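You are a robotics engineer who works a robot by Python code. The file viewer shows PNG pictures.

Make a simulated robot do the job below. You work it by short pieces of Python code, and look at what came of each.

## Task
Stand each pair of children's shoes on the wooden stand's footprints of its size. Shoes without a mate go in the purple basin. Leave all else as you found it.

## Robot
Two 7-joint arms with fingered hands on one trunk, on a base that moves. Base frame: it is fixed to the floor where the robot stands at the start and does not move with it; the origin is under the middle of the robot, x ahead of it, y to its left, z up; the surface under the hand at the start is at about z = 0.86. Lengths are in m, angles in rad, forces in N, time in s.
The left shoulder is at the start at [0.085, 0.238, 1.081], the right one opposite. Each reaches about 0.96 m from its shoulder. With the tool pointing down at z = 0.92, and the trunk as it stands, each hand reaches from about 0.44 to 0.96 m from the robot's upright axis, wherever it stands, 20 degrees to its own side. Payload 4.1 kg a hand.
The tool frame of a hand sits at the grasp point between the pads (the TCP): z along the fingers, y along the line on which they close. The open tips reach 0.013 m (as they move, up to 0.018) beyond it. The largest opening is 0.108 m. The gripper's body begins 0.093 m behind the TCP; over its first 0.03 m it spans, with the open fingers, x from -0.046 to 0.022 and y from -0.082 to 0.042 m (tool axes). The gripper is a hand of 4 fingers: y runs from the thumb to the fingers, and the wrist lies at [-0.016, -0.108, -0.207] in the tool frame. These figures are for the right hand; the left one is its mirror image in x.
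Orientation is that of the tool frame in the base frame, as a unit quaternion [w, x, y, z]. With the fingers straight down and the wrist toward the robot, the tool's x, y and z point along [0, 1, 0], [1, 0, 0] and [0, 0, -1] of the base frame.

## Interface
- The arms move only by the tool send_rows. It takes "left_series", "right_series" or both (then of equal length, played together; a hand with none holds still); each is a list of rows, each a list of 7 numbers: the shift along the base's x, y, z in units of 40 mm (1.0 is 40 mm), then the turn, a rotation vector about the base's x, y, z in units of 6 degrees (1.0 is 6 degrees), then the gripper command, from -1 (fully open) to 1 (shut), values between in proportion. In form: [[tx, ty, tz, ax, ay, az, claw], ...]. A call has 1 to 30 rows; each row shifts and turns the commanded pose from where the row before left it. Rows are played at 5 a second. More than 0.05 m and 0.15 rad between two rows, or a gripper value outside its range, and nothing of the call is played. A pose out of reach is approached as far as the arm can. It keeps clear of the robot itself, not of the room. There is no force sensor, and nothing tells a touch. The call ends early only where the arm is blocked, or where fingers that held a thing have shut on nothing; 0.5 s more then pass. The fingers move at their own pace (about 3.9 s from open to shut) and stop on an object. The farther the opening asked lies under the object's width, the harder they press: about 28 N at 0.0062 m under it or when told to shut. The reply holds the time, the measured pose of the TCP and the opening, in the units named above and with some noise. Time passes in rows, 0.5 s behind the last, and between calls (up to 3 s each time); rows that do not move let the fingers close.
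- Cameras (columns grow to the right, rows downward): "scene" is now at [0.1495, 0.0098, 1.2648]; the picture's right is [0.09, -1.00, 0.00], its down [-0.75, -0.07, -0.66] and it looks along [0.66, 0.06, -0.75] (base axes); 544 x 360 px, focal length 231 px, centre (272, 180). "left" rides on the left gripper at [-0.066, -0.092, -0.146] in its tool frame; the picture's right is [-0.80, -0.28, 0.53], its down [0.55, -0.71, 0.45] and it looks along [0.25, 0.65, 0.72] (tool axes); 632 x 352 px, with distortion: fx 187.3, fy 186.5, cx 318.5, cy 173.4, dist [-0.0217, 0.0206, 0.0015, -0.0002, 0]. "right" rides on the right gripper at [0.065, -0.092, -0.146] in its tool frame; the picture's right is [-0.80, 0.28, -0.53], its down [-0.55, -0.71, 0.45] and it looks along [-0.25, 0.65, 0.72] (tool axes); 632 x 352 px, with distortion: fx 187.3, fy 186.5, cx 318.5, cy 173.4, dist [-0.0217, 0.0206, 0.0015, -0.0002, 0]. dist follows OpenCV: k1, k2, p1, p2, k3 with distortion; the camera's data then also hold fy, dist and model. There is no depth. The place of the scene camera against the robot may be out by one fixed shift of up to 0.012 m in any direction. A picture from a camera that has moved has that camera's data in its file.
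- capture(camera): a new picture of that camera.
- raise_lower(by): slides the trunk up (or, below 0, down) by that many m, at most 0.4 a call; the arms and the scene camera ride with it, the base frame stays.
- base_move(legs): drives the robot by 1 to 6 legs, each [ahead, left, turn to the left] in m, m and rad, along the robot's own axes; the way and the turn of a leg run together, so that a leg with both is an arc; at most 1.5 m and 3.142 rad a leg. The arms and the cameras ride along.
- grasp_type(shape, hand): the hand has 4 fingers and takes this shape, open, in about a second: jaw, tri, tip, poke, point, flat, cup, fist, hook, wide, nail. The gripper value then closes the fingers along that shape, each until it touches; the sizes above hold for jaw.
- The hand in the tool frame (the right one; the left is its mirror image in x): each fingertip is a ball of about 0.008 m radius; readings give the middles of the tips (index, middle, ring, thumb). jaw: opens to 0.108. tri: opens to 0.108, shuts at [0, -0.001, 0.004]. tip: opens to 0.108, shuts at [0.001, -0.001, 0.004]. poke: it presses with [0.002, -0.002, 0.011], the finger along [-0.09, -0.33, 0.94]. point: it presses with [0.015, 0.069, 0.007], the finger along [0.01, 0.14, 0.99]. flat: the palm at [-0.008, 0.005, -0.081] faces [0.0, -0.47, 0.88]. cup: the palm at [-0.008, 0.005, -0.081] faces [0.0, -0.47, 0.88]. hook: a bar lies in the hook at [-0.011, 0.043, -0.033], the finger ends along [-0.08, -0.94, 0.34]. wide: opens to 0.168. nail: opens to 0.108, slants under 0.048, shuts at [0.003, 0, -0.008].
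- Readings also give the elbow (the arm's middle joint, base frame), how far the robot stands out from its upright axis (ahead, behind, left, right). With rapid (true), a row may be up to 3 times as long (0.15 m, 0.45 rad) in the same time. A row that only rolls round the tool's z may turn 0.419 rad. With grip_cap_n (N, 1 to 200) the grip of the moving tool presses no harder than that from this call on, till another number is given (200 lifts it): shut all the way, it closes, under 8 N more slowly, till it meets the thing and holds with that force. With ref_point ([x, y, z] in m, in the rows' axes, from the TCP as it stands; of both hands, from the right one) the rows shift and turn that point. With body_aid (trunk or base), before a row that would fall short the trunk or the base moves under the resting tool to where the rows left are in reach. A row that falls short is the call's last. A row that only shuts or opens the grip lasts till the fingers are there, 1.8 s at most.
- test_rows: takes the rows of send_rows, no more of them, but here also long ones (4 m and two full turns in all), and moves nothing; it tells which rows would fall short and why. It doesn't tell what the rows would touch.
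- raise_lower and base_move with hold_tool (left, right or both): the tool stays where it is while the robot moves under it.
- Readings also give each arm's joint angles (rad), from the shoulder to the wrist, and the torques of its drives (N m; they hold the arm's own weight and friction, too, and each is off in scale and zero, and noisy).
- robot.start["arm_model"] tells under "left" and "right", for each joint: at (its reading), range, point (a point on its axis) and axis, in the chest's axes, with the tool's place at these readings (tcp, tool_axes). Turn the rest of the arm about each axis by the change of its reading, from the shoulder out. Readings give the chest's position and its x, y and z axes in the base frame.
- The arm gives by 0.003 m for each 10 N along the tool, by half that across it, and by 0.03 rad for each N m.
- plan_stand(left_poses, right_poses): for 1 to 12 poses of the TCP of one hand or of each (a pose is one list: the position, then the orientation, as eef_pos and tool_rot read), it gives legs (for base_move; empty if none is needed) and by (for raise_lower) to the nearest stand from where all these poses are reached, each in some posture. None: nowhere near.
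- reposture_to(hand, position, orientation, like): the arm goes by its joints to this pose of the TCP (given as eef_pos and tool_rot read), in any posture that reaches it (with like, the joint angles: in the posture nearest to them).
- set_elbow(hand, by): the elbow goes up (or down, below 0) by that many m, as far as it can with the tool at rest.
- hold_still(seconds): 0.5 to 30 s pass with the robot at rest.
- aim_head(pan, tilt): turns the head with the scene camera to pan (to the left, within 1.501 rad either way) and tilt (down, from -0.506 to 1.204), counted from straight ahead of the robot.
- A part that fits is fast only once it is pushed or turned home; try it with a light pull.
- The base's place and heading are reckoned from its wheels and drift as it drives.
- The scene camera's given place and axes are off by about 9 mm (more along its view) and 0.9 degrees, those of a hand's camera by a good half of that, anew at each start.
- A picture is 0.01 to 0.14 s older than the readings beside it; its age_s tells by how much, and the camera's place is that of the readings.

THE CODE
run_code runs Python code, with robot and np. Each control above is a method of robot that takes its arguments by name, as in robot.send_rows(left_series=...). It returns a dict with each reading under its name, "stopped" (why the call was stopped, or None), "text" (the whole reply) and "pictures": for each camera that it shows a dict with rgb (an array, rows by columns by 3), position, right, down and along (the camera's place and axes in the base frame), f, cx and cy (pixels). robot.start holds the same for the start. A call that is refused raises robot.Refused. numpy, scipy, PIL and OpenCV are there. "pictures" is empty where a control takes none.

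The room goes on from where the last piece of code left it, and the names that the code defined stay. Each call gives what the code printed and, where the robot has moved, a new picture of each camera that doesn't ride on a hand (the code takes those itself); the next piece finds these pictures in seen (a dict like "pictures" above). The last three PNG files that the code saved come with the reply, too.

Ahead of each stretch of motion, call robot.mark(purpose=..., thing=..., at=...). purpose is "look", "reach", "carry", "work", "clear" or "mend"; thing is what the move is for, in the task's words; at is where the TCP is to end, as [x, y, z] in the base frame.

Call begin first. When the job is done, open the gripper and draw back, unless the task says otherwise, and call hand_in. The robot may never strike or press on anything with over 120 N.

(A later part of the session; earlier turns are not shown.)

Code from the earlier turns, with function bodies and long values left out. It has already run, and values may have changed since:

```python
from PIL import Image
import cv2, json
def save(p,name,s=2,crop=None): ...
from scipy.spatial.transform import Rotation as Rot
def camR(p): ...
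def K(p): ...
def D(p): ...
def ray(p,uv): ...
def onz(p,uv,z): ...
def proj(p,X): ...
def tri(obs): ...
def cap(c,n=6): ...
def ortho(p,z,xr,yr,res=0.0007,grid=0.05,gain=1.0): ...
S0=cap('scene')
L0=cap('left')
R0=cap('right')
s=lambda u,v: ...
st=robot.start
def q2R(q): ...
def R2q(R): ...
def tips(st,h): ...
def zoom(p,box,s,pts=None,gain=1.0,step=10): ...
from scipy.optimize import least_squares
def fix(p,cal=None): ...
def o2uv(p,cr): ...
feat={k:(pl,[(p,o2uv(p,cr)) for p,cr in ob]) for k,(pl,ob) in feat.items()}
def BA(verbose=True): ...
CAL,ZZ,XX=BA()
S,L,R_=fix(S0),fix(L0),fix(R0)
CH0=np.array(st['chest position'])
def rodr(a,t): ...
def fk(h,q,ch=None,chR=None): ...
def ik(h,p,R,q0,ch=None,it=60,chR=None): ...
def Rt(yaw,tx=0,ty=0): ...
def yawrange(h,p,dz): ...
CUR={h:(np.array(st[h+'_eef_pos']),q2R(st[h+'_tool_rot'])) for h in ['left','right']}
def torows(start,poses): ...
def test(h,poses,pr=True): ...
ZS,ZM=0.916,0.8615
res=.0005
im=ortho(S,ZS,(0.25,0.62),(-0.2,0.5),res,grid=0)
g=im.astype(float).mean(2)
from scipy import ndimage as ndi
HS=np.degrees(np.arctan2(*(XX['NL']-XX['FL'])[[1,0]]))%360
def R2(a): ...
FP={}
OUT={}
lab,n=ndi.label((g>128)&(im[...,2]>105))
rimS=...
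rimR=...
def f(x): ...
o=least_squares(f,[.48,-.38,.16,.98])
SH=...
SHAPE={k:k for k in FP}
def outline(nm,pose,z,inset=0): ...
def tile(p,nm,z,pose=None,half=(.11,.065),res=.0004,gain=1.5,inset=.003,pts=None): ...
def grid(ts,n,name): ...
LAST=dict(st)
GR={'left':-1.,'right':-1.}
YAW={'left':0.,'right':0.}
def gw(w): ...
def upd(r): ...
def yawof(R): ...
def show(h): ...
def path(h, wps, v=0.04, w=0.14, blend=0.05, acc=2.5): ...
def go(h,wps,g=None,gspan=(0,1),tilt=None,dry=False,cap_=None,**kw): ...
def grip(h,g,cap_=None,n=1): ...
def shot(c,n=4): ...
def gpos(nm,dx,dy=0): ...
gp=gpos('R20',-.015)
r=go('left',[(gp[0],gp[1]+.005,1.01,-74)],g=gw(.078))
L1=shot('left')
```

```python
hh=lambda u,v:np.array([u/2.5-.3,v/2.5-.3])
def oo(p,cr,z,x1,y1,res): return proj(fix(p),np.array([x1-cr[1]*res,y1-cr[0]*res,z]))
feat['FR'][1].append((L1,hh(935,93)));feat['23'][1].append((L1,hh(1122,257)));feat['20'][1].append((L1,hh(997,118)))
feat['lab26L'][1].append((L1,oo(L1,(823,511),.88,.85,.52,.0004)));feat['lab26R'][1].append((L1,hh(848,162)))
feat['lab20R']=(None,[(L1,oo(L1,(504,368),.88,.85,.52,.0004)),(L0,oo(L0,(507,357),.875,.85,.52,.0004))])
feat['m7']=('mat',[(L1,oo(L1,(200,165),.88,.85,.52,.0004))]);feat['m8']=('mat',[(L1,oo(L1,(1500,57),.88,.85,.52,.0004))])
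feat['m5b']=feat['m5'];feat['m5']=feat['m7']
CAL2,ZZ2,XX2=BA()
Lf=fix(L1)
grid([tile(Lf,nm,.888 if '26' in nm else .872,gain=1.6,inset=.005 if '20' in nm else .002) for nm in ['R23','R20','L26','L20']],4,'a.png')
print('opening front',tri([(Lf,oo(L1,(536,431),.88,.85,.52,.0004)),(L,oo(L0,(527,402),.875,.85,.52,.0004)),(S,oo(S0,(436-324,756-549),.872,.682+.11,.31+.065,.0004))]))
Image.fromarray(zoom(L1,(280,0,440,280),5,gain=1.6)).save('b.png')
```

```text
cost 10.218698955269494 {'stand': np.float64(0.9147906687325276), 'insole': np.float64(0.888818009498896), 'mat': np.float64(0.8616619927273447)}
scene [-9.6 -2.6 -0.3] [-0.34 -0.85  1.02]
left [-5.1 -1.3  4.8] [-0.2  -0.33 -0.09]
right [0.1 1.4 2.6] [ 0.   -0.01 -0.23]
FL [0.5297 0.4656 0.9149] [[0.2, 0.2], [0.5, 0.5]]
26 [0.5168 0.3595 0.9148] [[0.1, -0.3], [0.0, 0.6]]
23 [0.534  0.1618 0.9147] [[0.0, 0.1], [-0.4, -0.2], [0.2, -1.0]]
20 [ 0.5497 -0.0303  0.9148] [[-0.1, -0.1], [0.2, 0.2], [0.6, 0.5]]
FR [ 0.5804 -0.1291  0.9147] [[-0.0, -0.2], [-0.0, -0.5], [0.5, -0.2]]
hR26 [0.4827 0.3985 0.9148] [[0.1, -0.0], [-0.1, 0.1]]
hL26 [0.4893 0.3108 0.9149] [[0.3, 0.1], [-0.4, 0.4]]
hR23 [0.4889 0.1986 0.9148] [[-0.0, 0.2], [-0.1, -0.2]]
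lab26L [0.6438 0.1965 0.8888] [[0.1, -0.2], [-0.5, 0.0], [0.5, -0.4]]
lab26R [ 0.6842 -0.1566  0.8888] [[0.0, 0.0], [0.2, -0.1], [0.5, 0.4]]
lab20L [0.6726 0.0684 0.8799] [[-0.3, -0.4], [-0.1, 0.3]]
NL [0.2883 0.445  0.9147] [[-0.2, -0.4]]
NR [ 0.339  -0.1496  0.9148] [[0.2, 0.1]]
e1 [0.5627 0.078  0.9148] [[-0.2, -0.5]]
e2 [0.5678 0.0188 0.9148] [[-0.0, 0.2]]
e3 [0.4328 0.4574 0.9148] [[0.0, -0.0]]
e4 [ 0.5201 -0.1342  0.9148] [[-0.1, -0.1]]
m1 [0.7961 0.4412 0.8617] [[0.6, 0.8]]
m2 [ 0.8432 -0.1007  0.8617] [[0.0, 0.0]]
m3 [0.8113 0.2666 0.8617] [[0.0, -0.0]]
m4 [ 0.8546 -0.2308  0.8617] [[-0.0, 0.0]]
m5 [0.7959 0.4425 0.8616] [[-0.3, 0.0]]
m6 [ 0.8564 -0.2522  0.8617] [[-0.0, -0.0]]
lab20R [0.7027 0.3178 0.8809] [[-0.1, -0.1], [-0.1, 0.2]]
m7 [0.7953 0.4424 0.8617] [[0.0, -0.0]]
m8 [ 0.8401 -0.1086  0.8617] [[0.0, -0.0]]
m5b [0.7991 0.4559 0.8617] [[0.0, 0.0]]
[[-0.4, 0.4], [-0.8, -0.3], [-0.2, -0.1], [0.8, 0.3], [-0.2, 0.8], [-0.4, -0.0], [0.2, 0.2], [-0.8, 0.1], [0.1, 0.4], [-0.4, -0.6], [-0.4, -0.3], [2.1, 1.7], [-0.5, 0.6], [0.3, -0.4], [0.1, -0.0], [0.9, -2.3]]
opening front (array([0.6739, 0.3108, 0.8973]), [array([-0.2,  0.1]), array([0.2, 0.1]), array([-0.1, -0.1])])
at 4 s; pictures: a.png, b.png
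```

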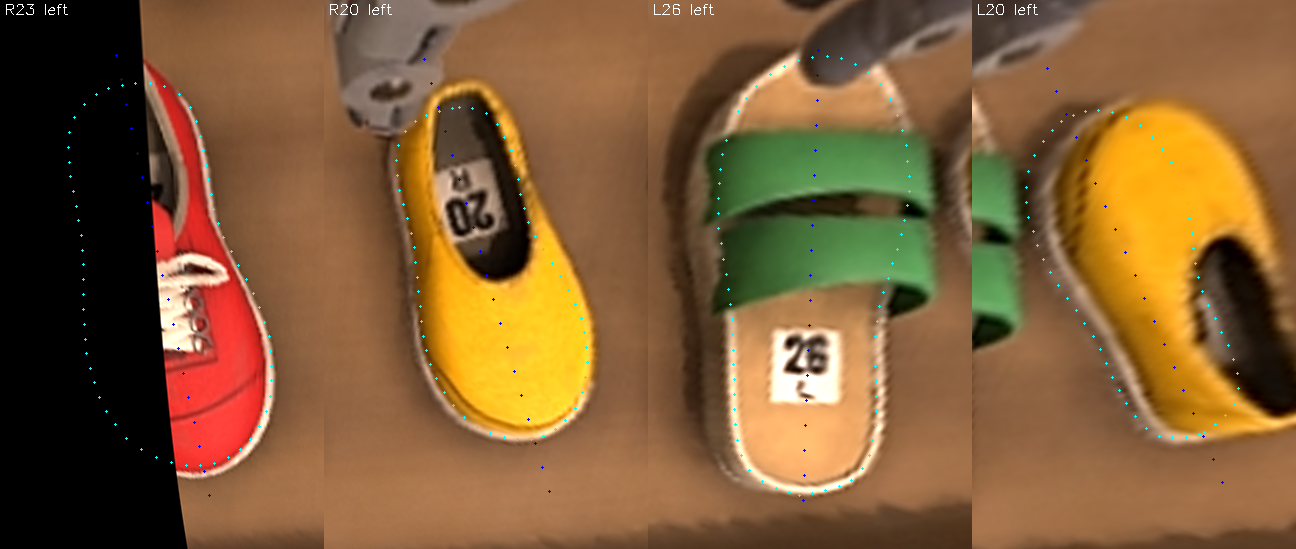

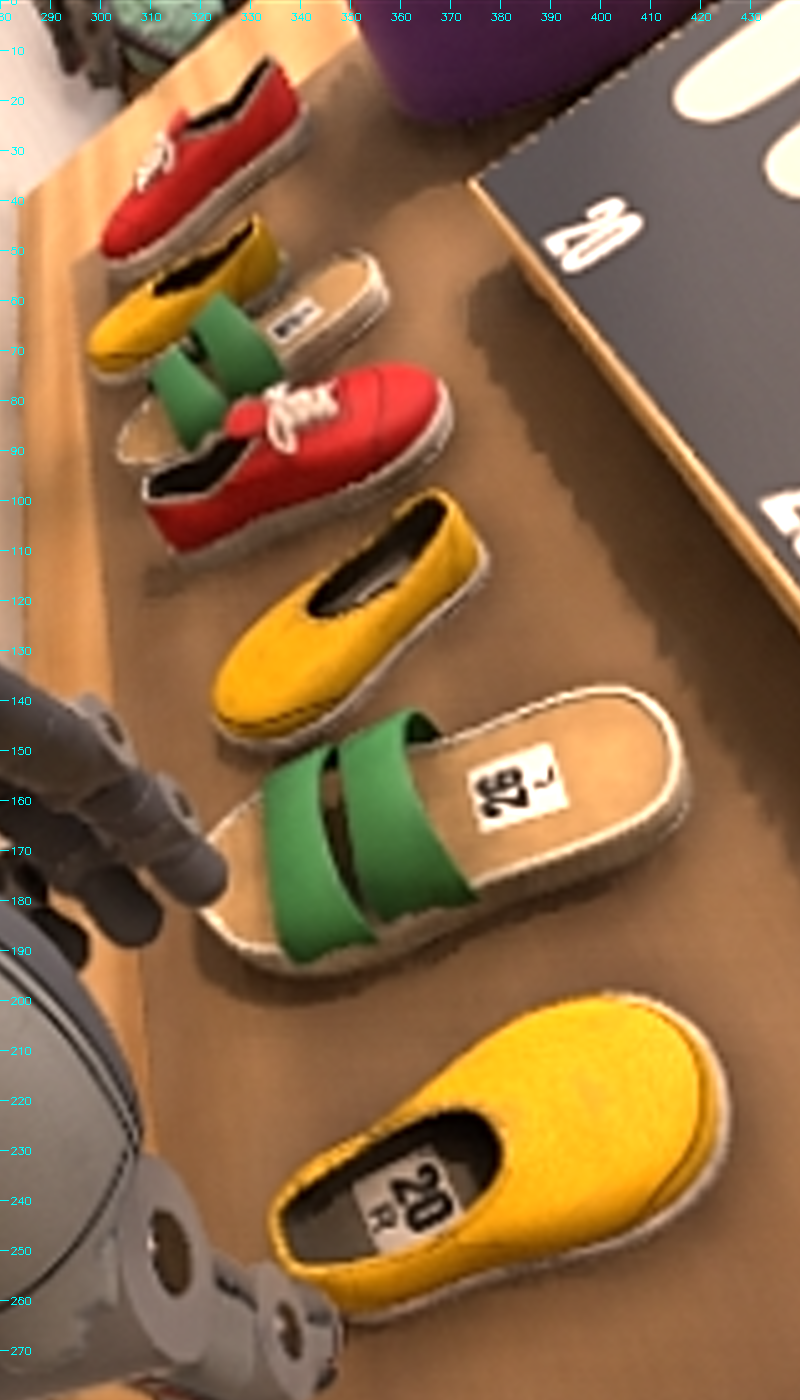

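```python
CAL=CAL2; S,L,R_,Lf=fix(S0),fix(L0),fix(R0),fix(L1)
def sweep(pa,pb,xr,yr,zs=np.arange(.845,.89,.001)):
    o=[]
    for z in zs:
        a=ortho(pa,z,xr,yr,.001,grid=0).astype(float).sum(2).ravel();b=ortho(pb,z,xr,yr,.001,grid=0).astype(float).sum(2).ravel()
        o.append(np.corrcoef(a,b)[0,1])
    i=int(np.nanargmax(o)); return round(zs[i],4),round(o[i],3)
print('stand shadow L0-L1',sweep(L,Lf,(.562,.59),(.25,.36)))
print('stand shadow corner R0-L1',sweep(R_,Lf,(.585,.62),(-.15,-.06)))
print('mat far L0-L1',sweep(L,Lf,(.78,.82),(.385,.44)),'S-L0',sweep(S,L,(.80,.845),(.03,.13)),'S-R',sweep(S,R_,(.81,.85),(.0,.06)))
print('mat left S-L0',sweep(S,L,(.60,.66),(.483,.502)))
print('sandal shadow',sweep(L,Lf,(.66,.76),(.236,.255)))
print('stand',sweep(L,Lf,(.45,.53),(.15,.38),np.arange(.9,.93,.001)),sweep(S,Lf,(.4,.53),(.0,.2),np.arange(.9,.93,.001)))
Image.fromarray(zoom(S0,(0,200,180,310),8,gain=1.2)).save('a.png')
Image.fromarray(zoom(S0,(300,200,480,310),8,gain=1.2)).save('b.png')
```

```text
stand shadow L0-L1 (np.float64(0.867), np.float64(0.987))
stand shadow corner R0-L1 (np.float64(0.87), np.float64(0.982))
mat far L0-L1 (np.float64(0.867), np.float64(0.719)) S-L0 (np.float64(0.866), np.float64(0.922)) S-R (np.float64(0.865), np.float64(0.883))
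mat left S-L0 (np.float64(0.869), np.float64(0.874))
sandal shadow (np.float64(0.867), np.float64(0.972))
stand (np.float64(0.912), np.float64(0.42)) (np.float64(0.914), np.float64(0.941))
at 4 s; pictures: a.png, b.png
```

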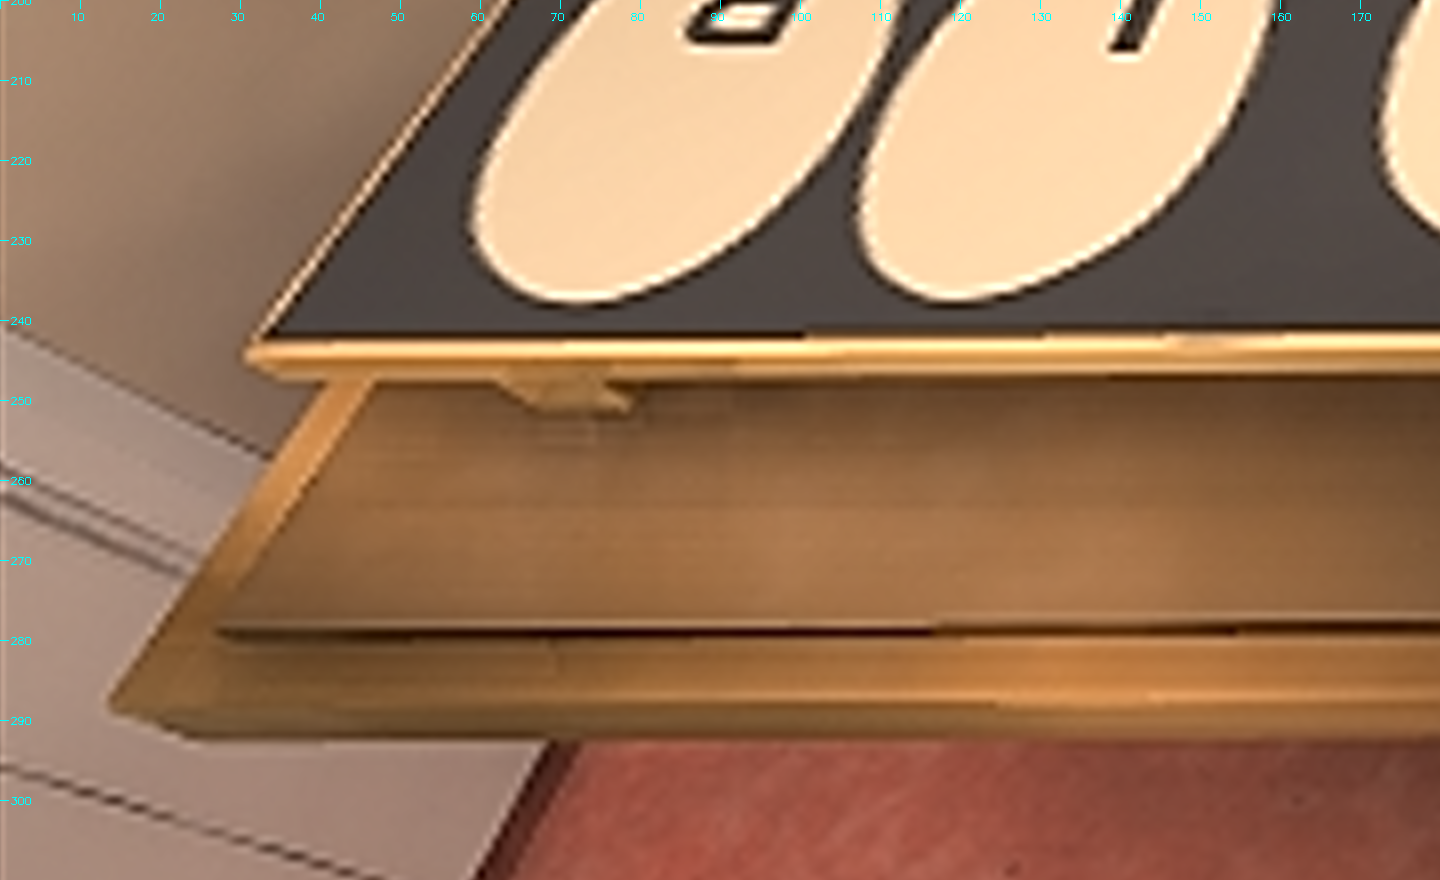

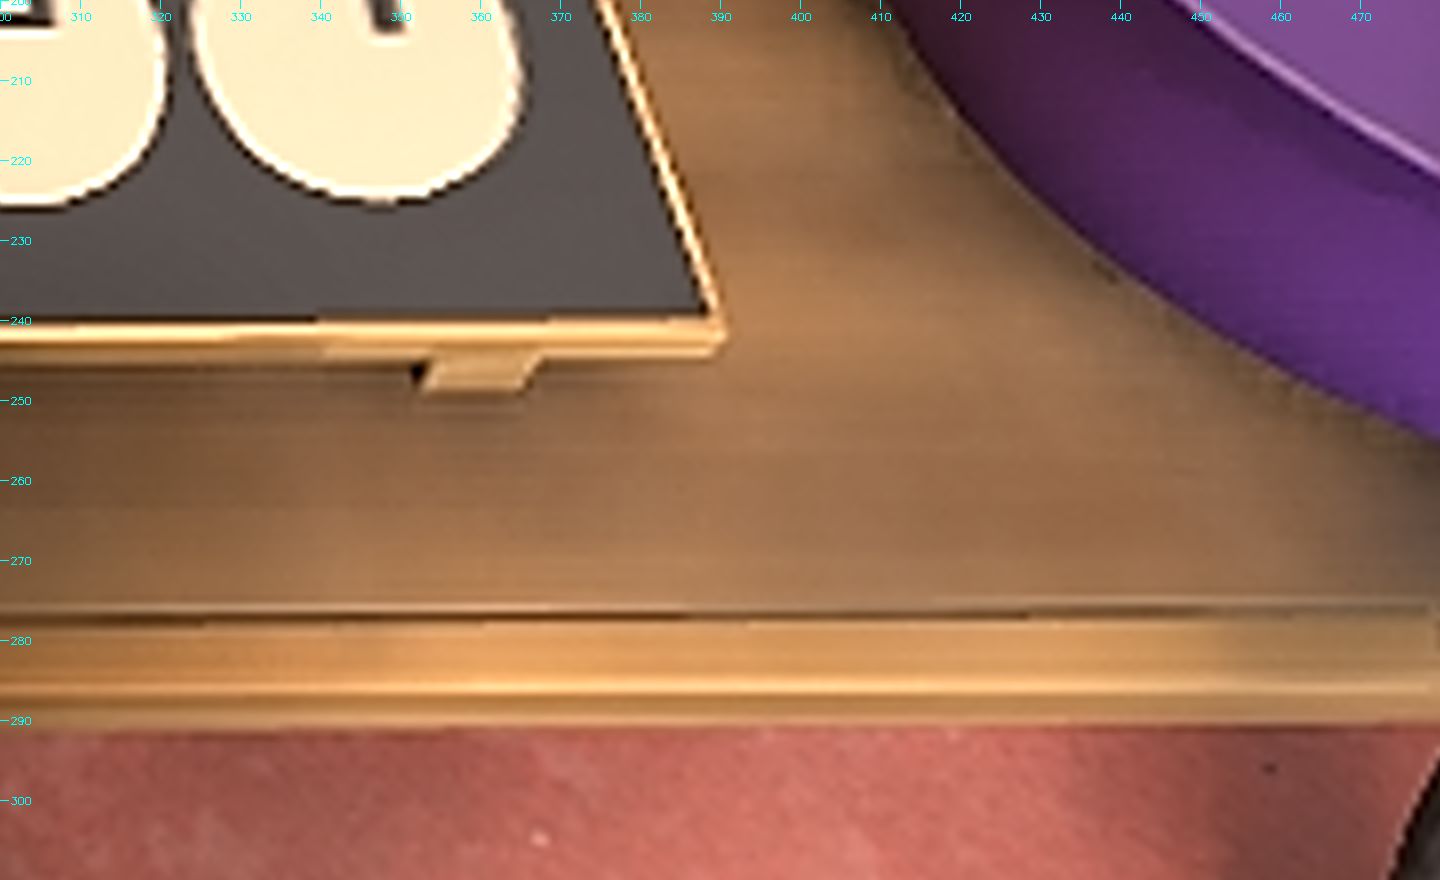

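```python
ZS,ZM=.9145,.868
SH['R20']=[.683,.311,195.5]; SH['L20']=[.698,.083,23]; SH['L26']=[.6825,.194,-2]; SH['R23']=[.670,.4375,192]
for k in FP: FP[k]=FP[k]+[.0007,-.0005]
gp=gpos('R20',-.015,-.001)
robot.mark(purpose='reach',thing='yellow shoe, size 20, right',at=[float(gp[0]),float(gp[1]),.886])
r=go('left',[(gp[0],gp[1],.95,-74.5),(gp[0],gp[1],.886,-74.5)],v=.03,g=gw(.072))
L2=shot('left',3)
r=grip('left',1.,cap_=14)
L3=shot('left',3); save(L2,'a.png',2); save(L3,'b.png',2)
```

```text
7 rows
t 5.4 stopped None left [0.6997 0.3136 0.8846] yaw -74.4 z [ 0.005 -0.003 -1.   ] w 0.0719 elbow [0.3638, 0.4822, 0.9769] q [0.918, 0.888, -0.365, 1.464, 1.6, -1.583, -0.721] base [0.0046, -0.0021, 0.0] chest [0.0052, 0.0006, 1.0763]
t 7.3 stopped None left [0.6991 0.3135 0.8857] yaw -74.4 z [ 0.005 -0.003 -1.   ] w 0.0448 elbow [0.3638, 0.4822, 0.9769] q [0.92, 0.888, -0.365, 1.463, 1.6, -1.583, -0.721] base [0.0046, -0.0021, 0.0] chest [0.0051, 0.0007, 1.0763]
[[-0.0096, 0.0281, 0.0034], [0.0103, 0.0273, 0.0035], [0.0267, 0.023, 0.0003], [0.0032, -0.0339, 0.0031]]
at 7 s; pictures: scene, a.png, b.png
```

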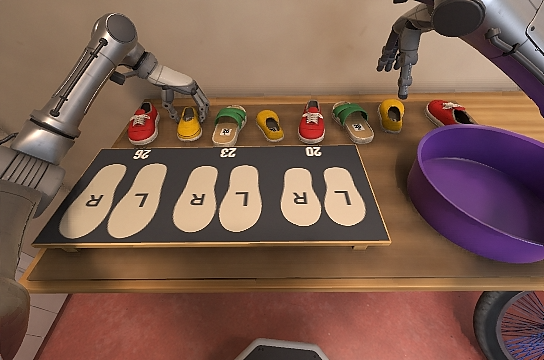

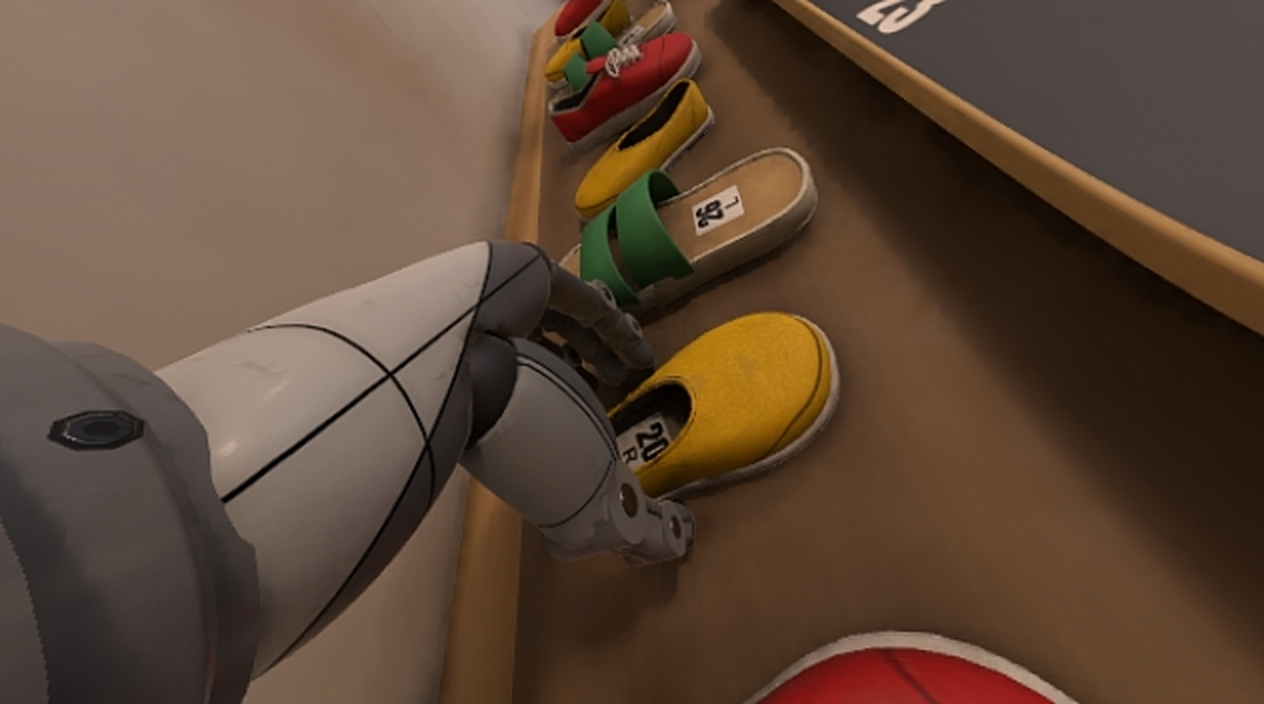

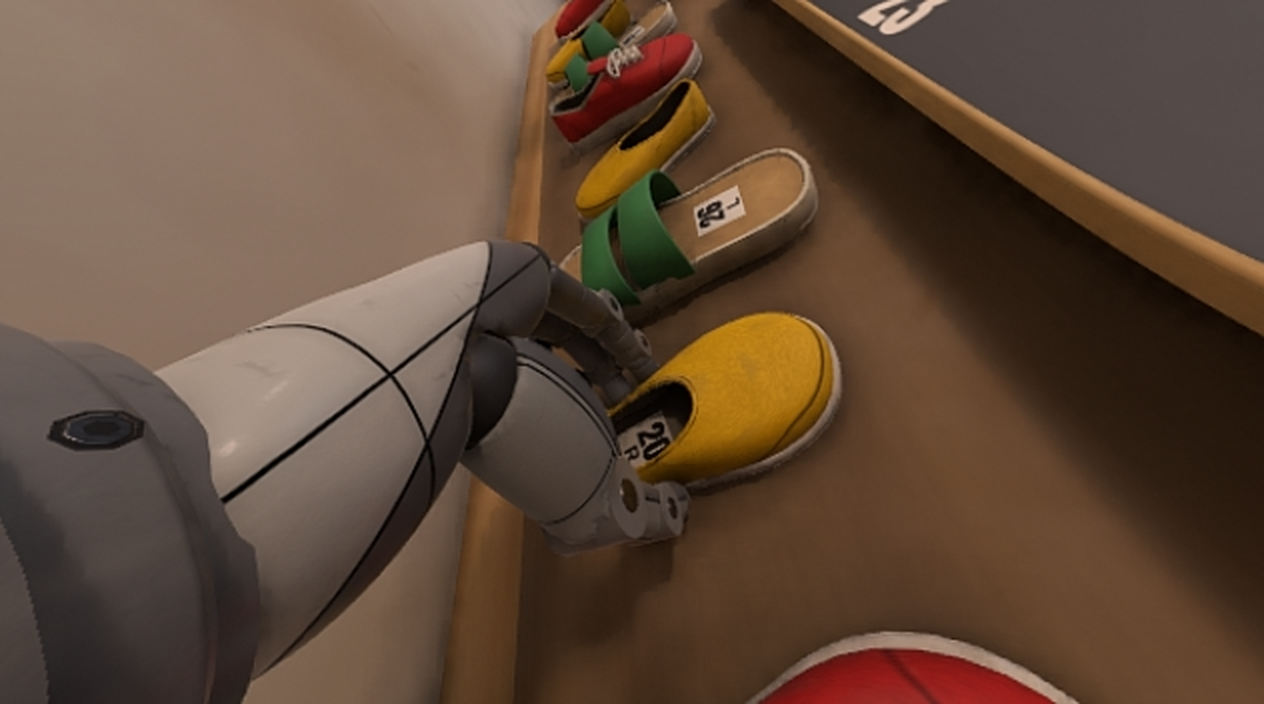

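```python
S1=shot('scene')
Image.fromarray(np.vstack([ortho(S,ZS,(0.25,0.62),(-0.2,0.5),.0007),ortho(fix(S1),ZS,(0.25,0.62),(-0.2,0.5),.0007)])).save('a.png')
def chain(h,seq,dz,q):
    ch=CH0+[0.005,0,dz]; prev=None
    for nm,w in seq:
        w=np.array(w,float); em=0;zm=9
        for x in (np.linspace(prev,w,10)[1:] if prev is not None else [w]):
            q,e,mg,el=ik(h,x[:3],Rt(x[3]),q,ch,20); em=max(em,e); zm=min(zm,el[2])
        prev=w; print(' ',h,nm,'err %.3f %.3f'%(e,em),'mg %.2f'%mg,el.round(2),q.round(2))
for dz in [.10,.14]:
    print(dz)
    chain('left',[('R20',(.7,.31,.886,-74)),('t',(.44,0,.932,-85)),('R23',(.69,.44,.89,-78)),('t',(.43,.195,.936,-85)),('L26',(.66,.195,.885,88)),('t',(.42,.307,.93,-85))],dz,LAST['left_joint angles'])
    chain('right',[('s',(.65,-.18,1.13,0)),('Y',(.745,-.26,.886,78)),('b',(.46,-.31,.9,90)),('X',(.715,-.42,.89,95)),('b',(.46,-.40,.9,90)),('R26',(.7,-.15,.885,-79)),('t',(.41,.394,.93,95)),('L23',(.72,-.03,.89,90)),('t',(.435,.11,.936,95)),('L20',(.684,.077,.886,-67)),('t',(.447,-.08,.932,95))],dz,LAST['right_joint angles'])
```

```text
0.1
  left R20 err 0.000 0.000 mg 0.68 [0.35 0.49 1.06] [ 0.86  0.93 -0.6   1.43  1.66 -1.33 -0.82]
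  left t err 0.000 0.000 mg 0.11 [0.4  0.45 1.09] [ 1.08  0.84 -1.12  2.41  1.19 -1.07  0.27]
  left R23 err 0.000 0.000 mg 0.56 [0.34 0.52 1.11] [ 0.93  1.05 -0.67  1.13  1.87 -1.44 -1.21]
  left t err 0.000 0.000 mg 0.03 [0.24 0.58 1.12] [ 0.64  1.3  -0.63  2.49  1.63 -1.07 -0.27]
  left L26 err 0.000 0.003 mg 0.15 [0.46 0.33 1.25] [ 1.65  0.68 -1.86  1.7   1.5  -1.63  2.85]
  left t err 0.000 0.000 mg 0.13 [0.17 0.61 1.25] [ 0.89  1.72 -1.05  2.39  2.05 -0.79 -0.82]
  right s err 0.000 0.000 mg 0.41 [ 0.37 -0.49  1.28] [ 1.53  1.15 -1.17  2.1   1.2  -1.44  1.32]
  right Y err 0.000 0.000 mg 0.73 [ 0.4  -0.44  1.1 ] [ 1.06  0.83 -0.81  1.2   1.75 -1.28 -0.93]
  right b err 0.000 0.000 mg 0.30 [ 0.19 -0.6   1.13] [ 0.46  1.41 -0.49  2.21  1.91 -1.13 -0.83]
  right X err 0.000 0.000 mg 0.36 [ 0.41 -0.45  1.13] [ 1.15  0.87 -0.82  0.72  1.91 -1.65 -1.6 ]
  right b err 0.000 0.000 mg 0.48 [ 0.15 -0.61  1.14] [ 0.26  1.46 -0.28  2.04  2.03 -1.26 -1.08]
  right R26 err 0.000 0.000 mg 0.33 [ 0.47 -0.3   1.23] [ 1.61  0.57 -1.8   1.54  1.41 -1.64  2.67]
  right t err 0.000 0.000 mg 0.31 [ 0.44 -0.05  1.18] [ 1.66 -0.09 -1.42  1.45  1.39 -0.78  0.28]
  right L23 err 0.000 0.000 mg 0.80 [ 0.45 -0.33  1.09] [ 1.2   0.54 -0.95  1.27  1.67 -1.21 -0.76]
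  right t err 0.000 0.000 mg 0.30 [ 0.46 -0.34  1.11] [ 1.26  0.58 -1.23  2.21  1.26 -1.03  0.21]
  right L20 err 0.000 0.000 mg 0.37 [ 0.46 -0.11  1.21] [ 1.72  0.07 -1.8   1.14  1.51 -1.63  2.55]
  right t err 0.000 0.000 mg 0.11 [ 0.36 -0.51  1.19] [ 1.23  1.13 -1.28  2.4   1.56 -0.82 -0.17]
0.14
  left R20 err 0.000 0.000 mg 0.70 [0.35 0.49 1.08] [ 0.82  0.88 -0.6   1.39  1.62 -1.3  -0.87]
  left t err 0.000 0.000 mg 0.14 [0.39 0.45 1.1 ] [ 0.98  0.81 -1.15  2.38  1.1  -1.07  0.22]
  left R23 err 0.000 0.000 mg 0.59 [0.34 0.51 1.13] [ 0.89  1.   -0.65  1.08  1.83 -1.42 -1.26]
  left t err 0.000 0.000 mg 0.05 [0.23 0.58 1.13] [ 0.57  1.26 -0.69  2.46  1.52 -1.04 -0.31]
  left L26 err 0.000 0.000 mg 0.14 [0.46 0.34 1.24] [ 1.53  0.66 -1.79  1.66  1.4  -1.67  2.86]
  left t err 0.000 0.000 mg 0.14 [0.18 0.61 1.28] [ 0.88  1.67 -1.15  2.37  1.96 -0.72 -0.83]
  right s err 0.000 0.000 mg 0.39 [ 0.37 -0.49  1.28] [ 1.43  1.13 -1.15  2.13  1.11 -1.43  1.34]
  right Y err 0.000 0.000 mg 0.75 [ 0.4  -0.44  1.12] [ 1.02  0.78 -0.8   1.15  1.72 -1.25 -0.98]
  right b err 0.000 0.000 mg 0.33 [ 0.19 -0.6   1.15] [ 0.42  1.37 -0.55  2.19  1.83 -1.09 -0.86]
  right X err 0.000 0.000 mg 0.37 [ 0.41 -0.43  1.15] [ 1.12  0.8  -0.78  0.62  1.84 -1.64 -1.68]
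  right b err 0.000 0.000 mg 0.50 [ 0.15 -0.61  1.16] [ 0.25  1.41 -0.34  2.01  1.97 -1.22 -1.12]
  right R26 err 0.000 0.000 mg 0.33 [ 0.47 -0.3   1.22] [ 1.49  0.54 -1.72  1.49  1.29 -1.68  2.67]
  right t err 0.000 0.000 mg 0.28 [ 0.43 -0.05  1.19] [ 1.58 -0.12 -1.46  1.42  1.32 -0.76  0.27]
  right L23 err 0.000 0.000 mg 0.82 [ 0.45 -0.33  1.11] [ 1.15  0.5  -0.95  1.22  1.64 -1.18 -0.81]
  right t err 0.000 0.000 mg 0.33 [ 0.45 -0.34  1.11] [ 1.17  0.55 -1.25  2.18  1.17 -1.03  0.17]
  right L20 err 0.000 0.000 mg 0.35 [ 0.46 -0.11  1.21] [ 1.61  0.04 -1.75  1.08  1.39 -1.66  2.55]
  right t err 0.000 0.000 mg 0.14 [ 0.36 -0.51  1.2 ] [ 1.17  1.09 -1.34  2.37  1.45 -0.79 -0.18]
at 7 s; pictures: a.png
```

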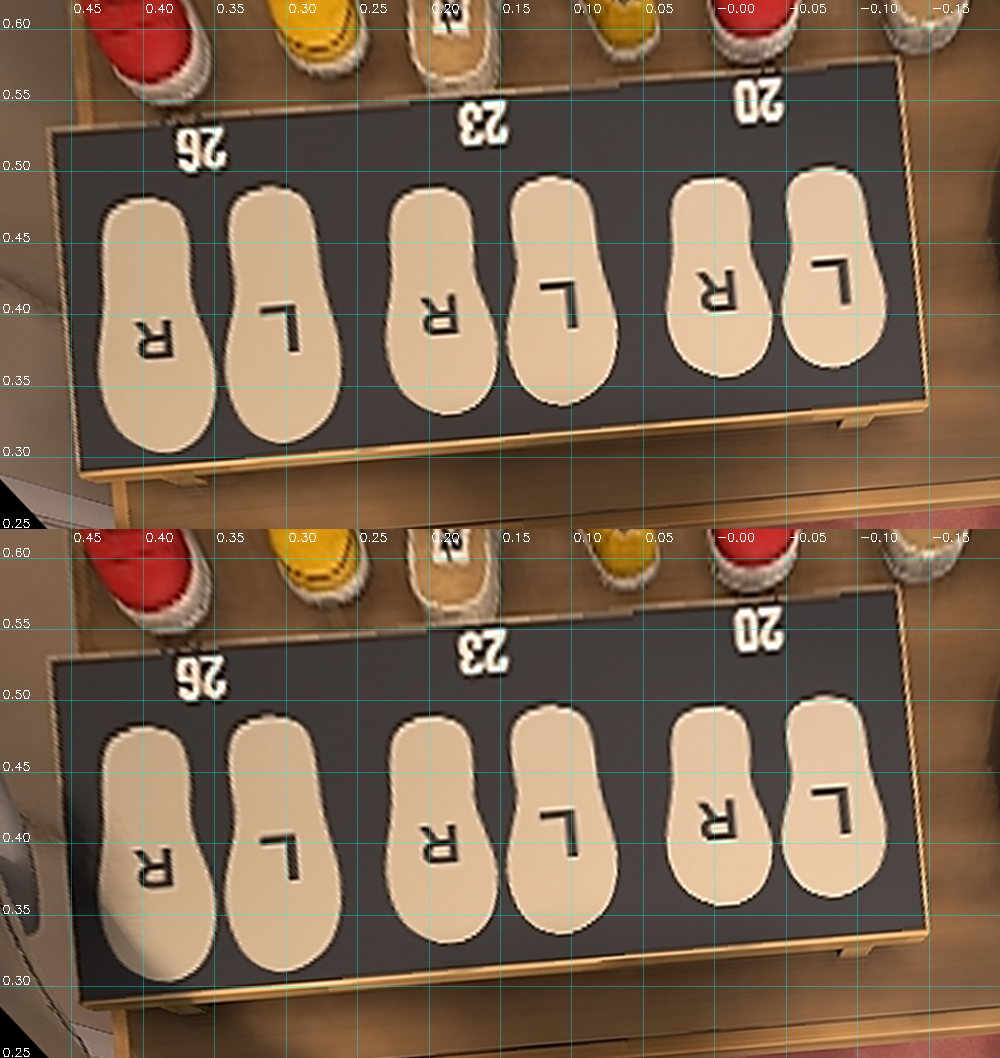

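```python
HOLD={}
def sethold(h,nm):
    p,R=CUR[h]; HOLD[h]=dict(nm=nm,off=(p[:2]-SH[nm][:2])@R2(SH[nm][2]),dyaw=yawof(R)-SH[nm][2],dz=p[2]-ZM)
def target(h,near):
    H=HOLD[h]; xy=FP[H['nm']]+R2(HS)@H['off']; y=HS+H['dyaw']; y+=360*round((near-y)/360)
    return np.r_[xy,ZS+H['dz'],y]
def heldpose(h):
    H=HOLD[h]; p,R=CUR[h]; a=yawof(R)-H['dyaw']; return np.r_[p[:2]-R2(a)@H['off'],a],p[2]-H['dz']
def mark(pu,th,at): robot.mark(purpose=pu,thing=th,at=[float(v) for v in at[:3]])
sethold('left','R20'); T=target('left',-85); print(HOLD,T)
mark('carry','yellow shoe, size 20, right',T)
r=robot.raise_lower(by=.13); upd(r); show('left')
if LAST['left_grip_width']>.035:
    r=go('left',[(T[0]+.015,T[1]+.02,1.0,T[3]),(T[0],T[1],T[2]+.02,T[3])])
L4=shot('left',3);S2=shot('scene',3); save(L4,'a.png',2); save(S2,'b.png',2.5)
print(LAST['left_fingertips'])
```

```text
{'left': {'nm': 'R20', 'off': array([-0.01618255,  0.00189346]), 'dyaw': np.float64(-269.87207945428895), 'dz': np.float64(0.01770000000000005)}} [ 4.41469999e-01 -1.09691046e-03  9.32200000e-01 -8.50631262e+01]
t 8.6 stopped the held thing left the tool; the commanded pose is now the measured one left [0.7027 0.3118 0.9271] yaw -74.4 z [ 0.002 -0.002 -1.   ] w 0.025 elbow [0.361, 0.4813, 1.0178] q [0.929, 0.892, -0.368, 1.464, 1.604, -1.585, -0.716] base [0.0047, -0.0021, 0.0] chest [0.0077, 0.0004, 1.1135]
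[[-0.0086, 0.019, 0.0037], [0.0091, 0.0177, 0.0042], [0.0267, 0.016, 0.0014], [0.001, -0.0214, 0.003]]
at 9 s; pictures: scene, a.png, b.png
```

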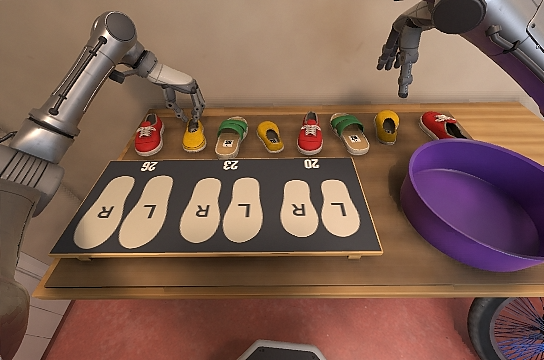

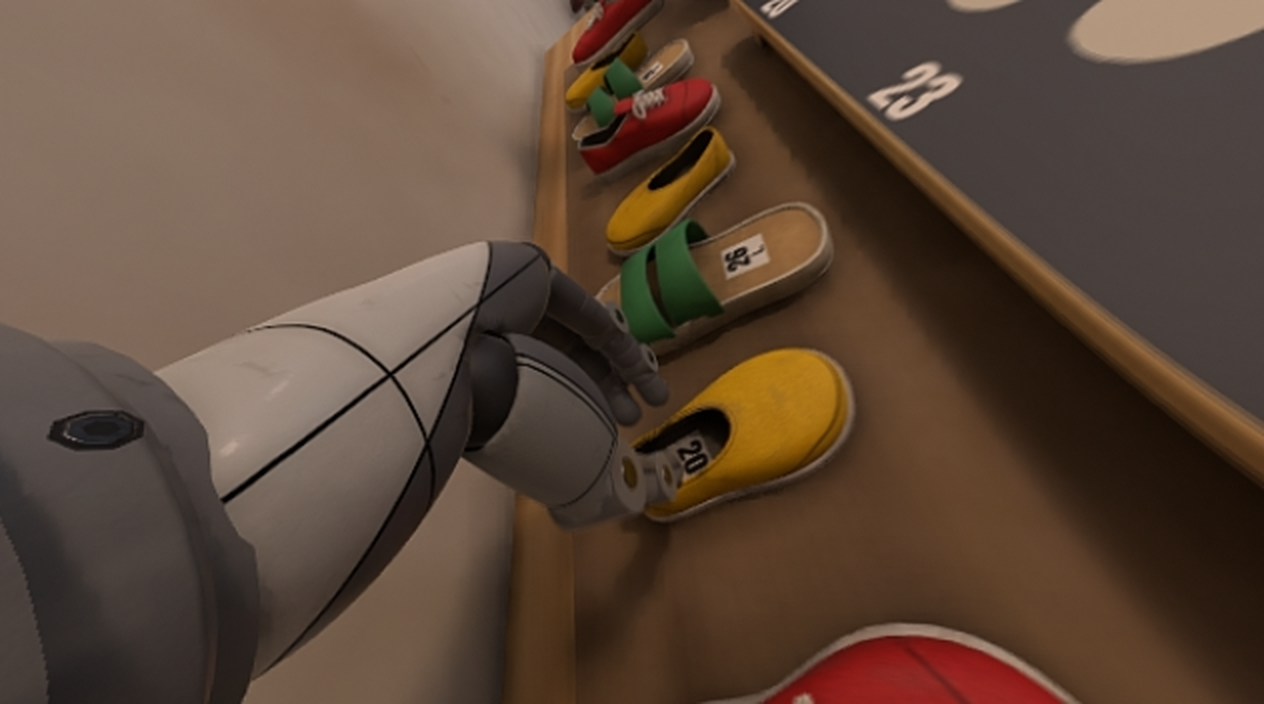

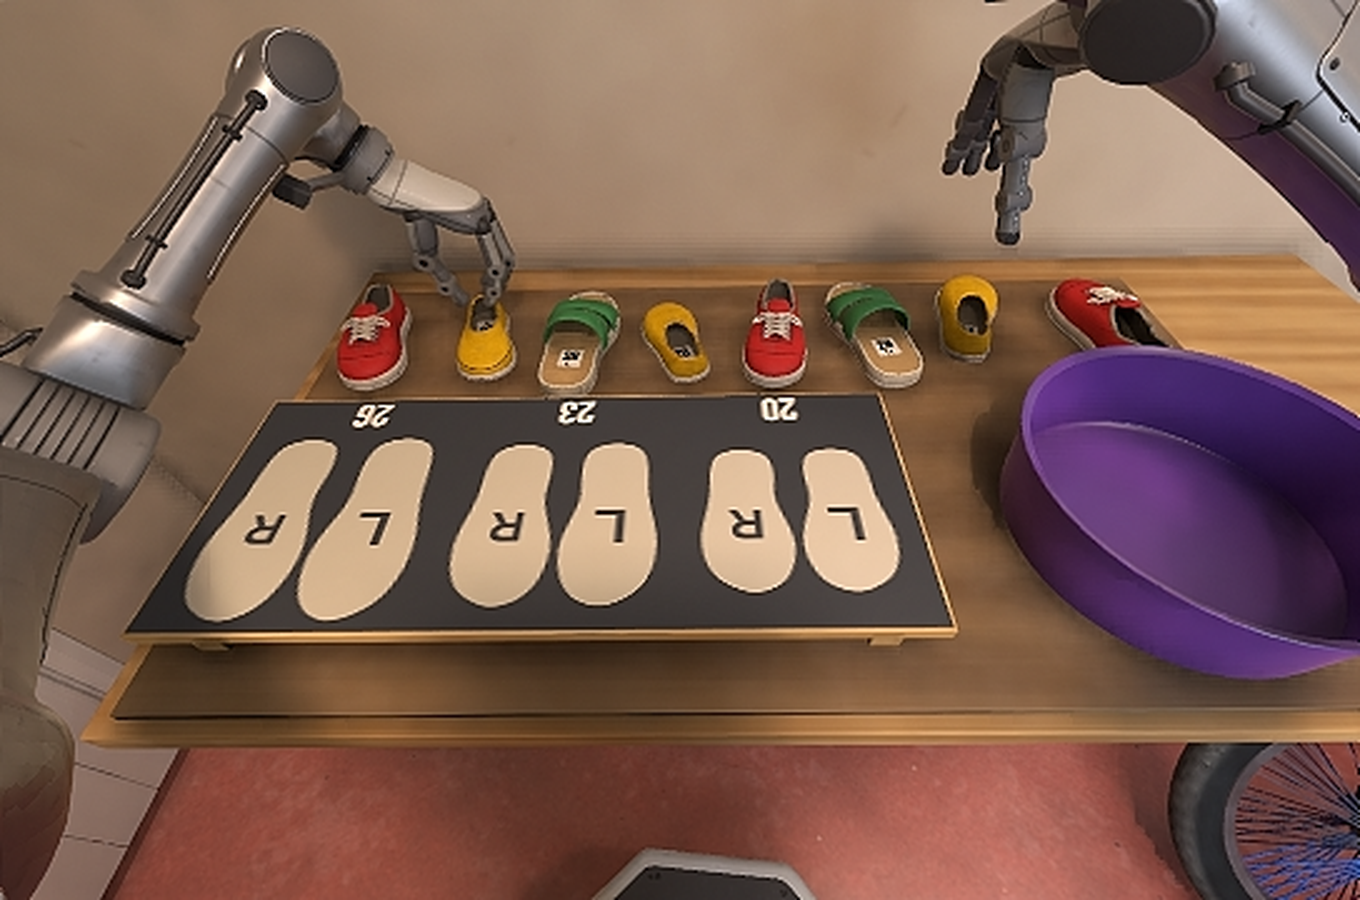

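```python
L2f,L3f,L4f=fix(L2),fix(L3),fix(L4)
zs=np.arange(.86,.93,.001)
for nm,xr,yr in [('lab26',(.625,.662),(.18,.213)),('lab20',(.696,.709),(.310,.321)),('23',(.52,.55),(.14,.185))]:
    print(nm,[sweep(a,b,xr,yr,zs) for a,b in [(Lf,L2f),(Lf,L4f),(L,L2f),(L,Lf)]])
print('shadow',[sweep(a,b,(.562,.59),(.25,.33)) for a,b in [(Lf,L2f),(Lf,L4f),(L,L2f),(L,L4f)]])
print('matfar',[sweep(a,b,(.81,.84),(.03,.13)) for a,b in [(Lf,L2f),(Lf,L4f),(L,L2f),(L,L4f)]])
Image.fromarray(np.hstack([zoom(S1,(150,75,225,150),10,gain=1.3),zoom(S2,(155,85,230,160),10,gain=1.3)])).save('a.png')
Image.fromarray(np.hstack([zoom(L3,(270,130,430,290),5,gain=1.8),zoom(L4,(275,130,435,290),5,gain=1.8)])).save('b.png')
grid([tile(p,'R20',.874,gain=1.6,inset=.005) for p in (Lf,L2f,L3f,L4f,fix(S2))],5,'c.png')
print(LAST['text'])
```

```text
lab26 [(np.float64(0.887), np.float64(0.95)), (np.float64(0.885), np.float64(0.768)), (np.float64(0.887), np.float64(0.915)), (np.float64(0.886), np.float64(0.933))]
lab20 [(np.float64(0.877), np.float64(0.899)), (np.float64(0.91), np.float64(0.751)), (np.float64(0.875), np.float64(0.737)), (np.float64(0.877), np.float64(0.837))]
23 [(np.float64(0.914), np.float64(0.339)), (np.float64(0.913), np.float64(0.835)), (np.float64(0.914), np.float64(0.308)), (np.float64(0.913), np.float64(0.954))]
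shadow [(np.float64(0.868), np.float64(0.996)), (np.float64(0.883), np.float64(0.996)), (np.float64(0.867), np.float64(0.987)), (np.float64(0.869), np.float64(0.987))]
matfar [(np.float64(0.882), np.float64(0.633)), (np.float64(0.845), np.float64(0.776)), (np.float64(0.889), np.float64(0.371)), (np.float64(0.89), np.float64(0.376))]
time_s: 8.6
left_eef_pos: [0.7027, 0.3118, 0.9271]
left_tool_rot: [0.001, 0.991, 0.136, 0.001]
left_grip_width: 0.025
left_shape: jaw
left_fingertips: [[-0.0086, 0.019, 0.0037], [0.0091, 0.0177, 0.0042], [0.0267, 0.016, 0.0014], [0.001, -0.0214, 0.003]]
left_joint angles: [0.929, 0.892, -0.368, 1.464, 1.604, -1.585, -0.716]
left_joint torques: [19.04, 10.19, 7.42, 2.83, -0.08, 0.62, 0.11]
left_elbow: [0.361, 0.4813, 1.0178]
right_eef_pos: [0.6516, -0.1808, 1.0771]
right_tool_rot: [-0.001, 0.708, 0.706, -0.002]
right_grip_width: 0.1078
right_shape: jaw
right_fingertips: [[0.0088, 0.0602, 0.0049], [-0.0096, 0.062, 0.004], [-0.0279, 0.0625, 0.0], [-0.0067, -0.0608, 0.0014]]
right_joint angles: [1.183, 0.85, -0.59, 2.058, 1.002, -1.892, 1.112]
right_joint torques: [21.52, 7.66, 6.5, -0.53, -1.72, 0.24, 0.19]
right_elbow: [0.4099, -0.4423, 1.0827]
trunk travel left (down, up): [-0.621, 0.319]
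robot x, y, heading: [0.0047, -0.0021, 0.0]
stands out: [0.758, 0.289, 0.566, 0.522]
chest position: [0.0077, 0.0004, 1.1135]
chest axes: [[1.0, 0.0, -0.0063], [0.0, 1.0, -0.0006], [0.0063, 0.0006, 1.0]]
head pan, tilt: [0.091, 0.843]
stopped: the held thing left the tool; the commanded pose is now the measured one
at 9 s; pictures: a.png, b.png, c.png
```

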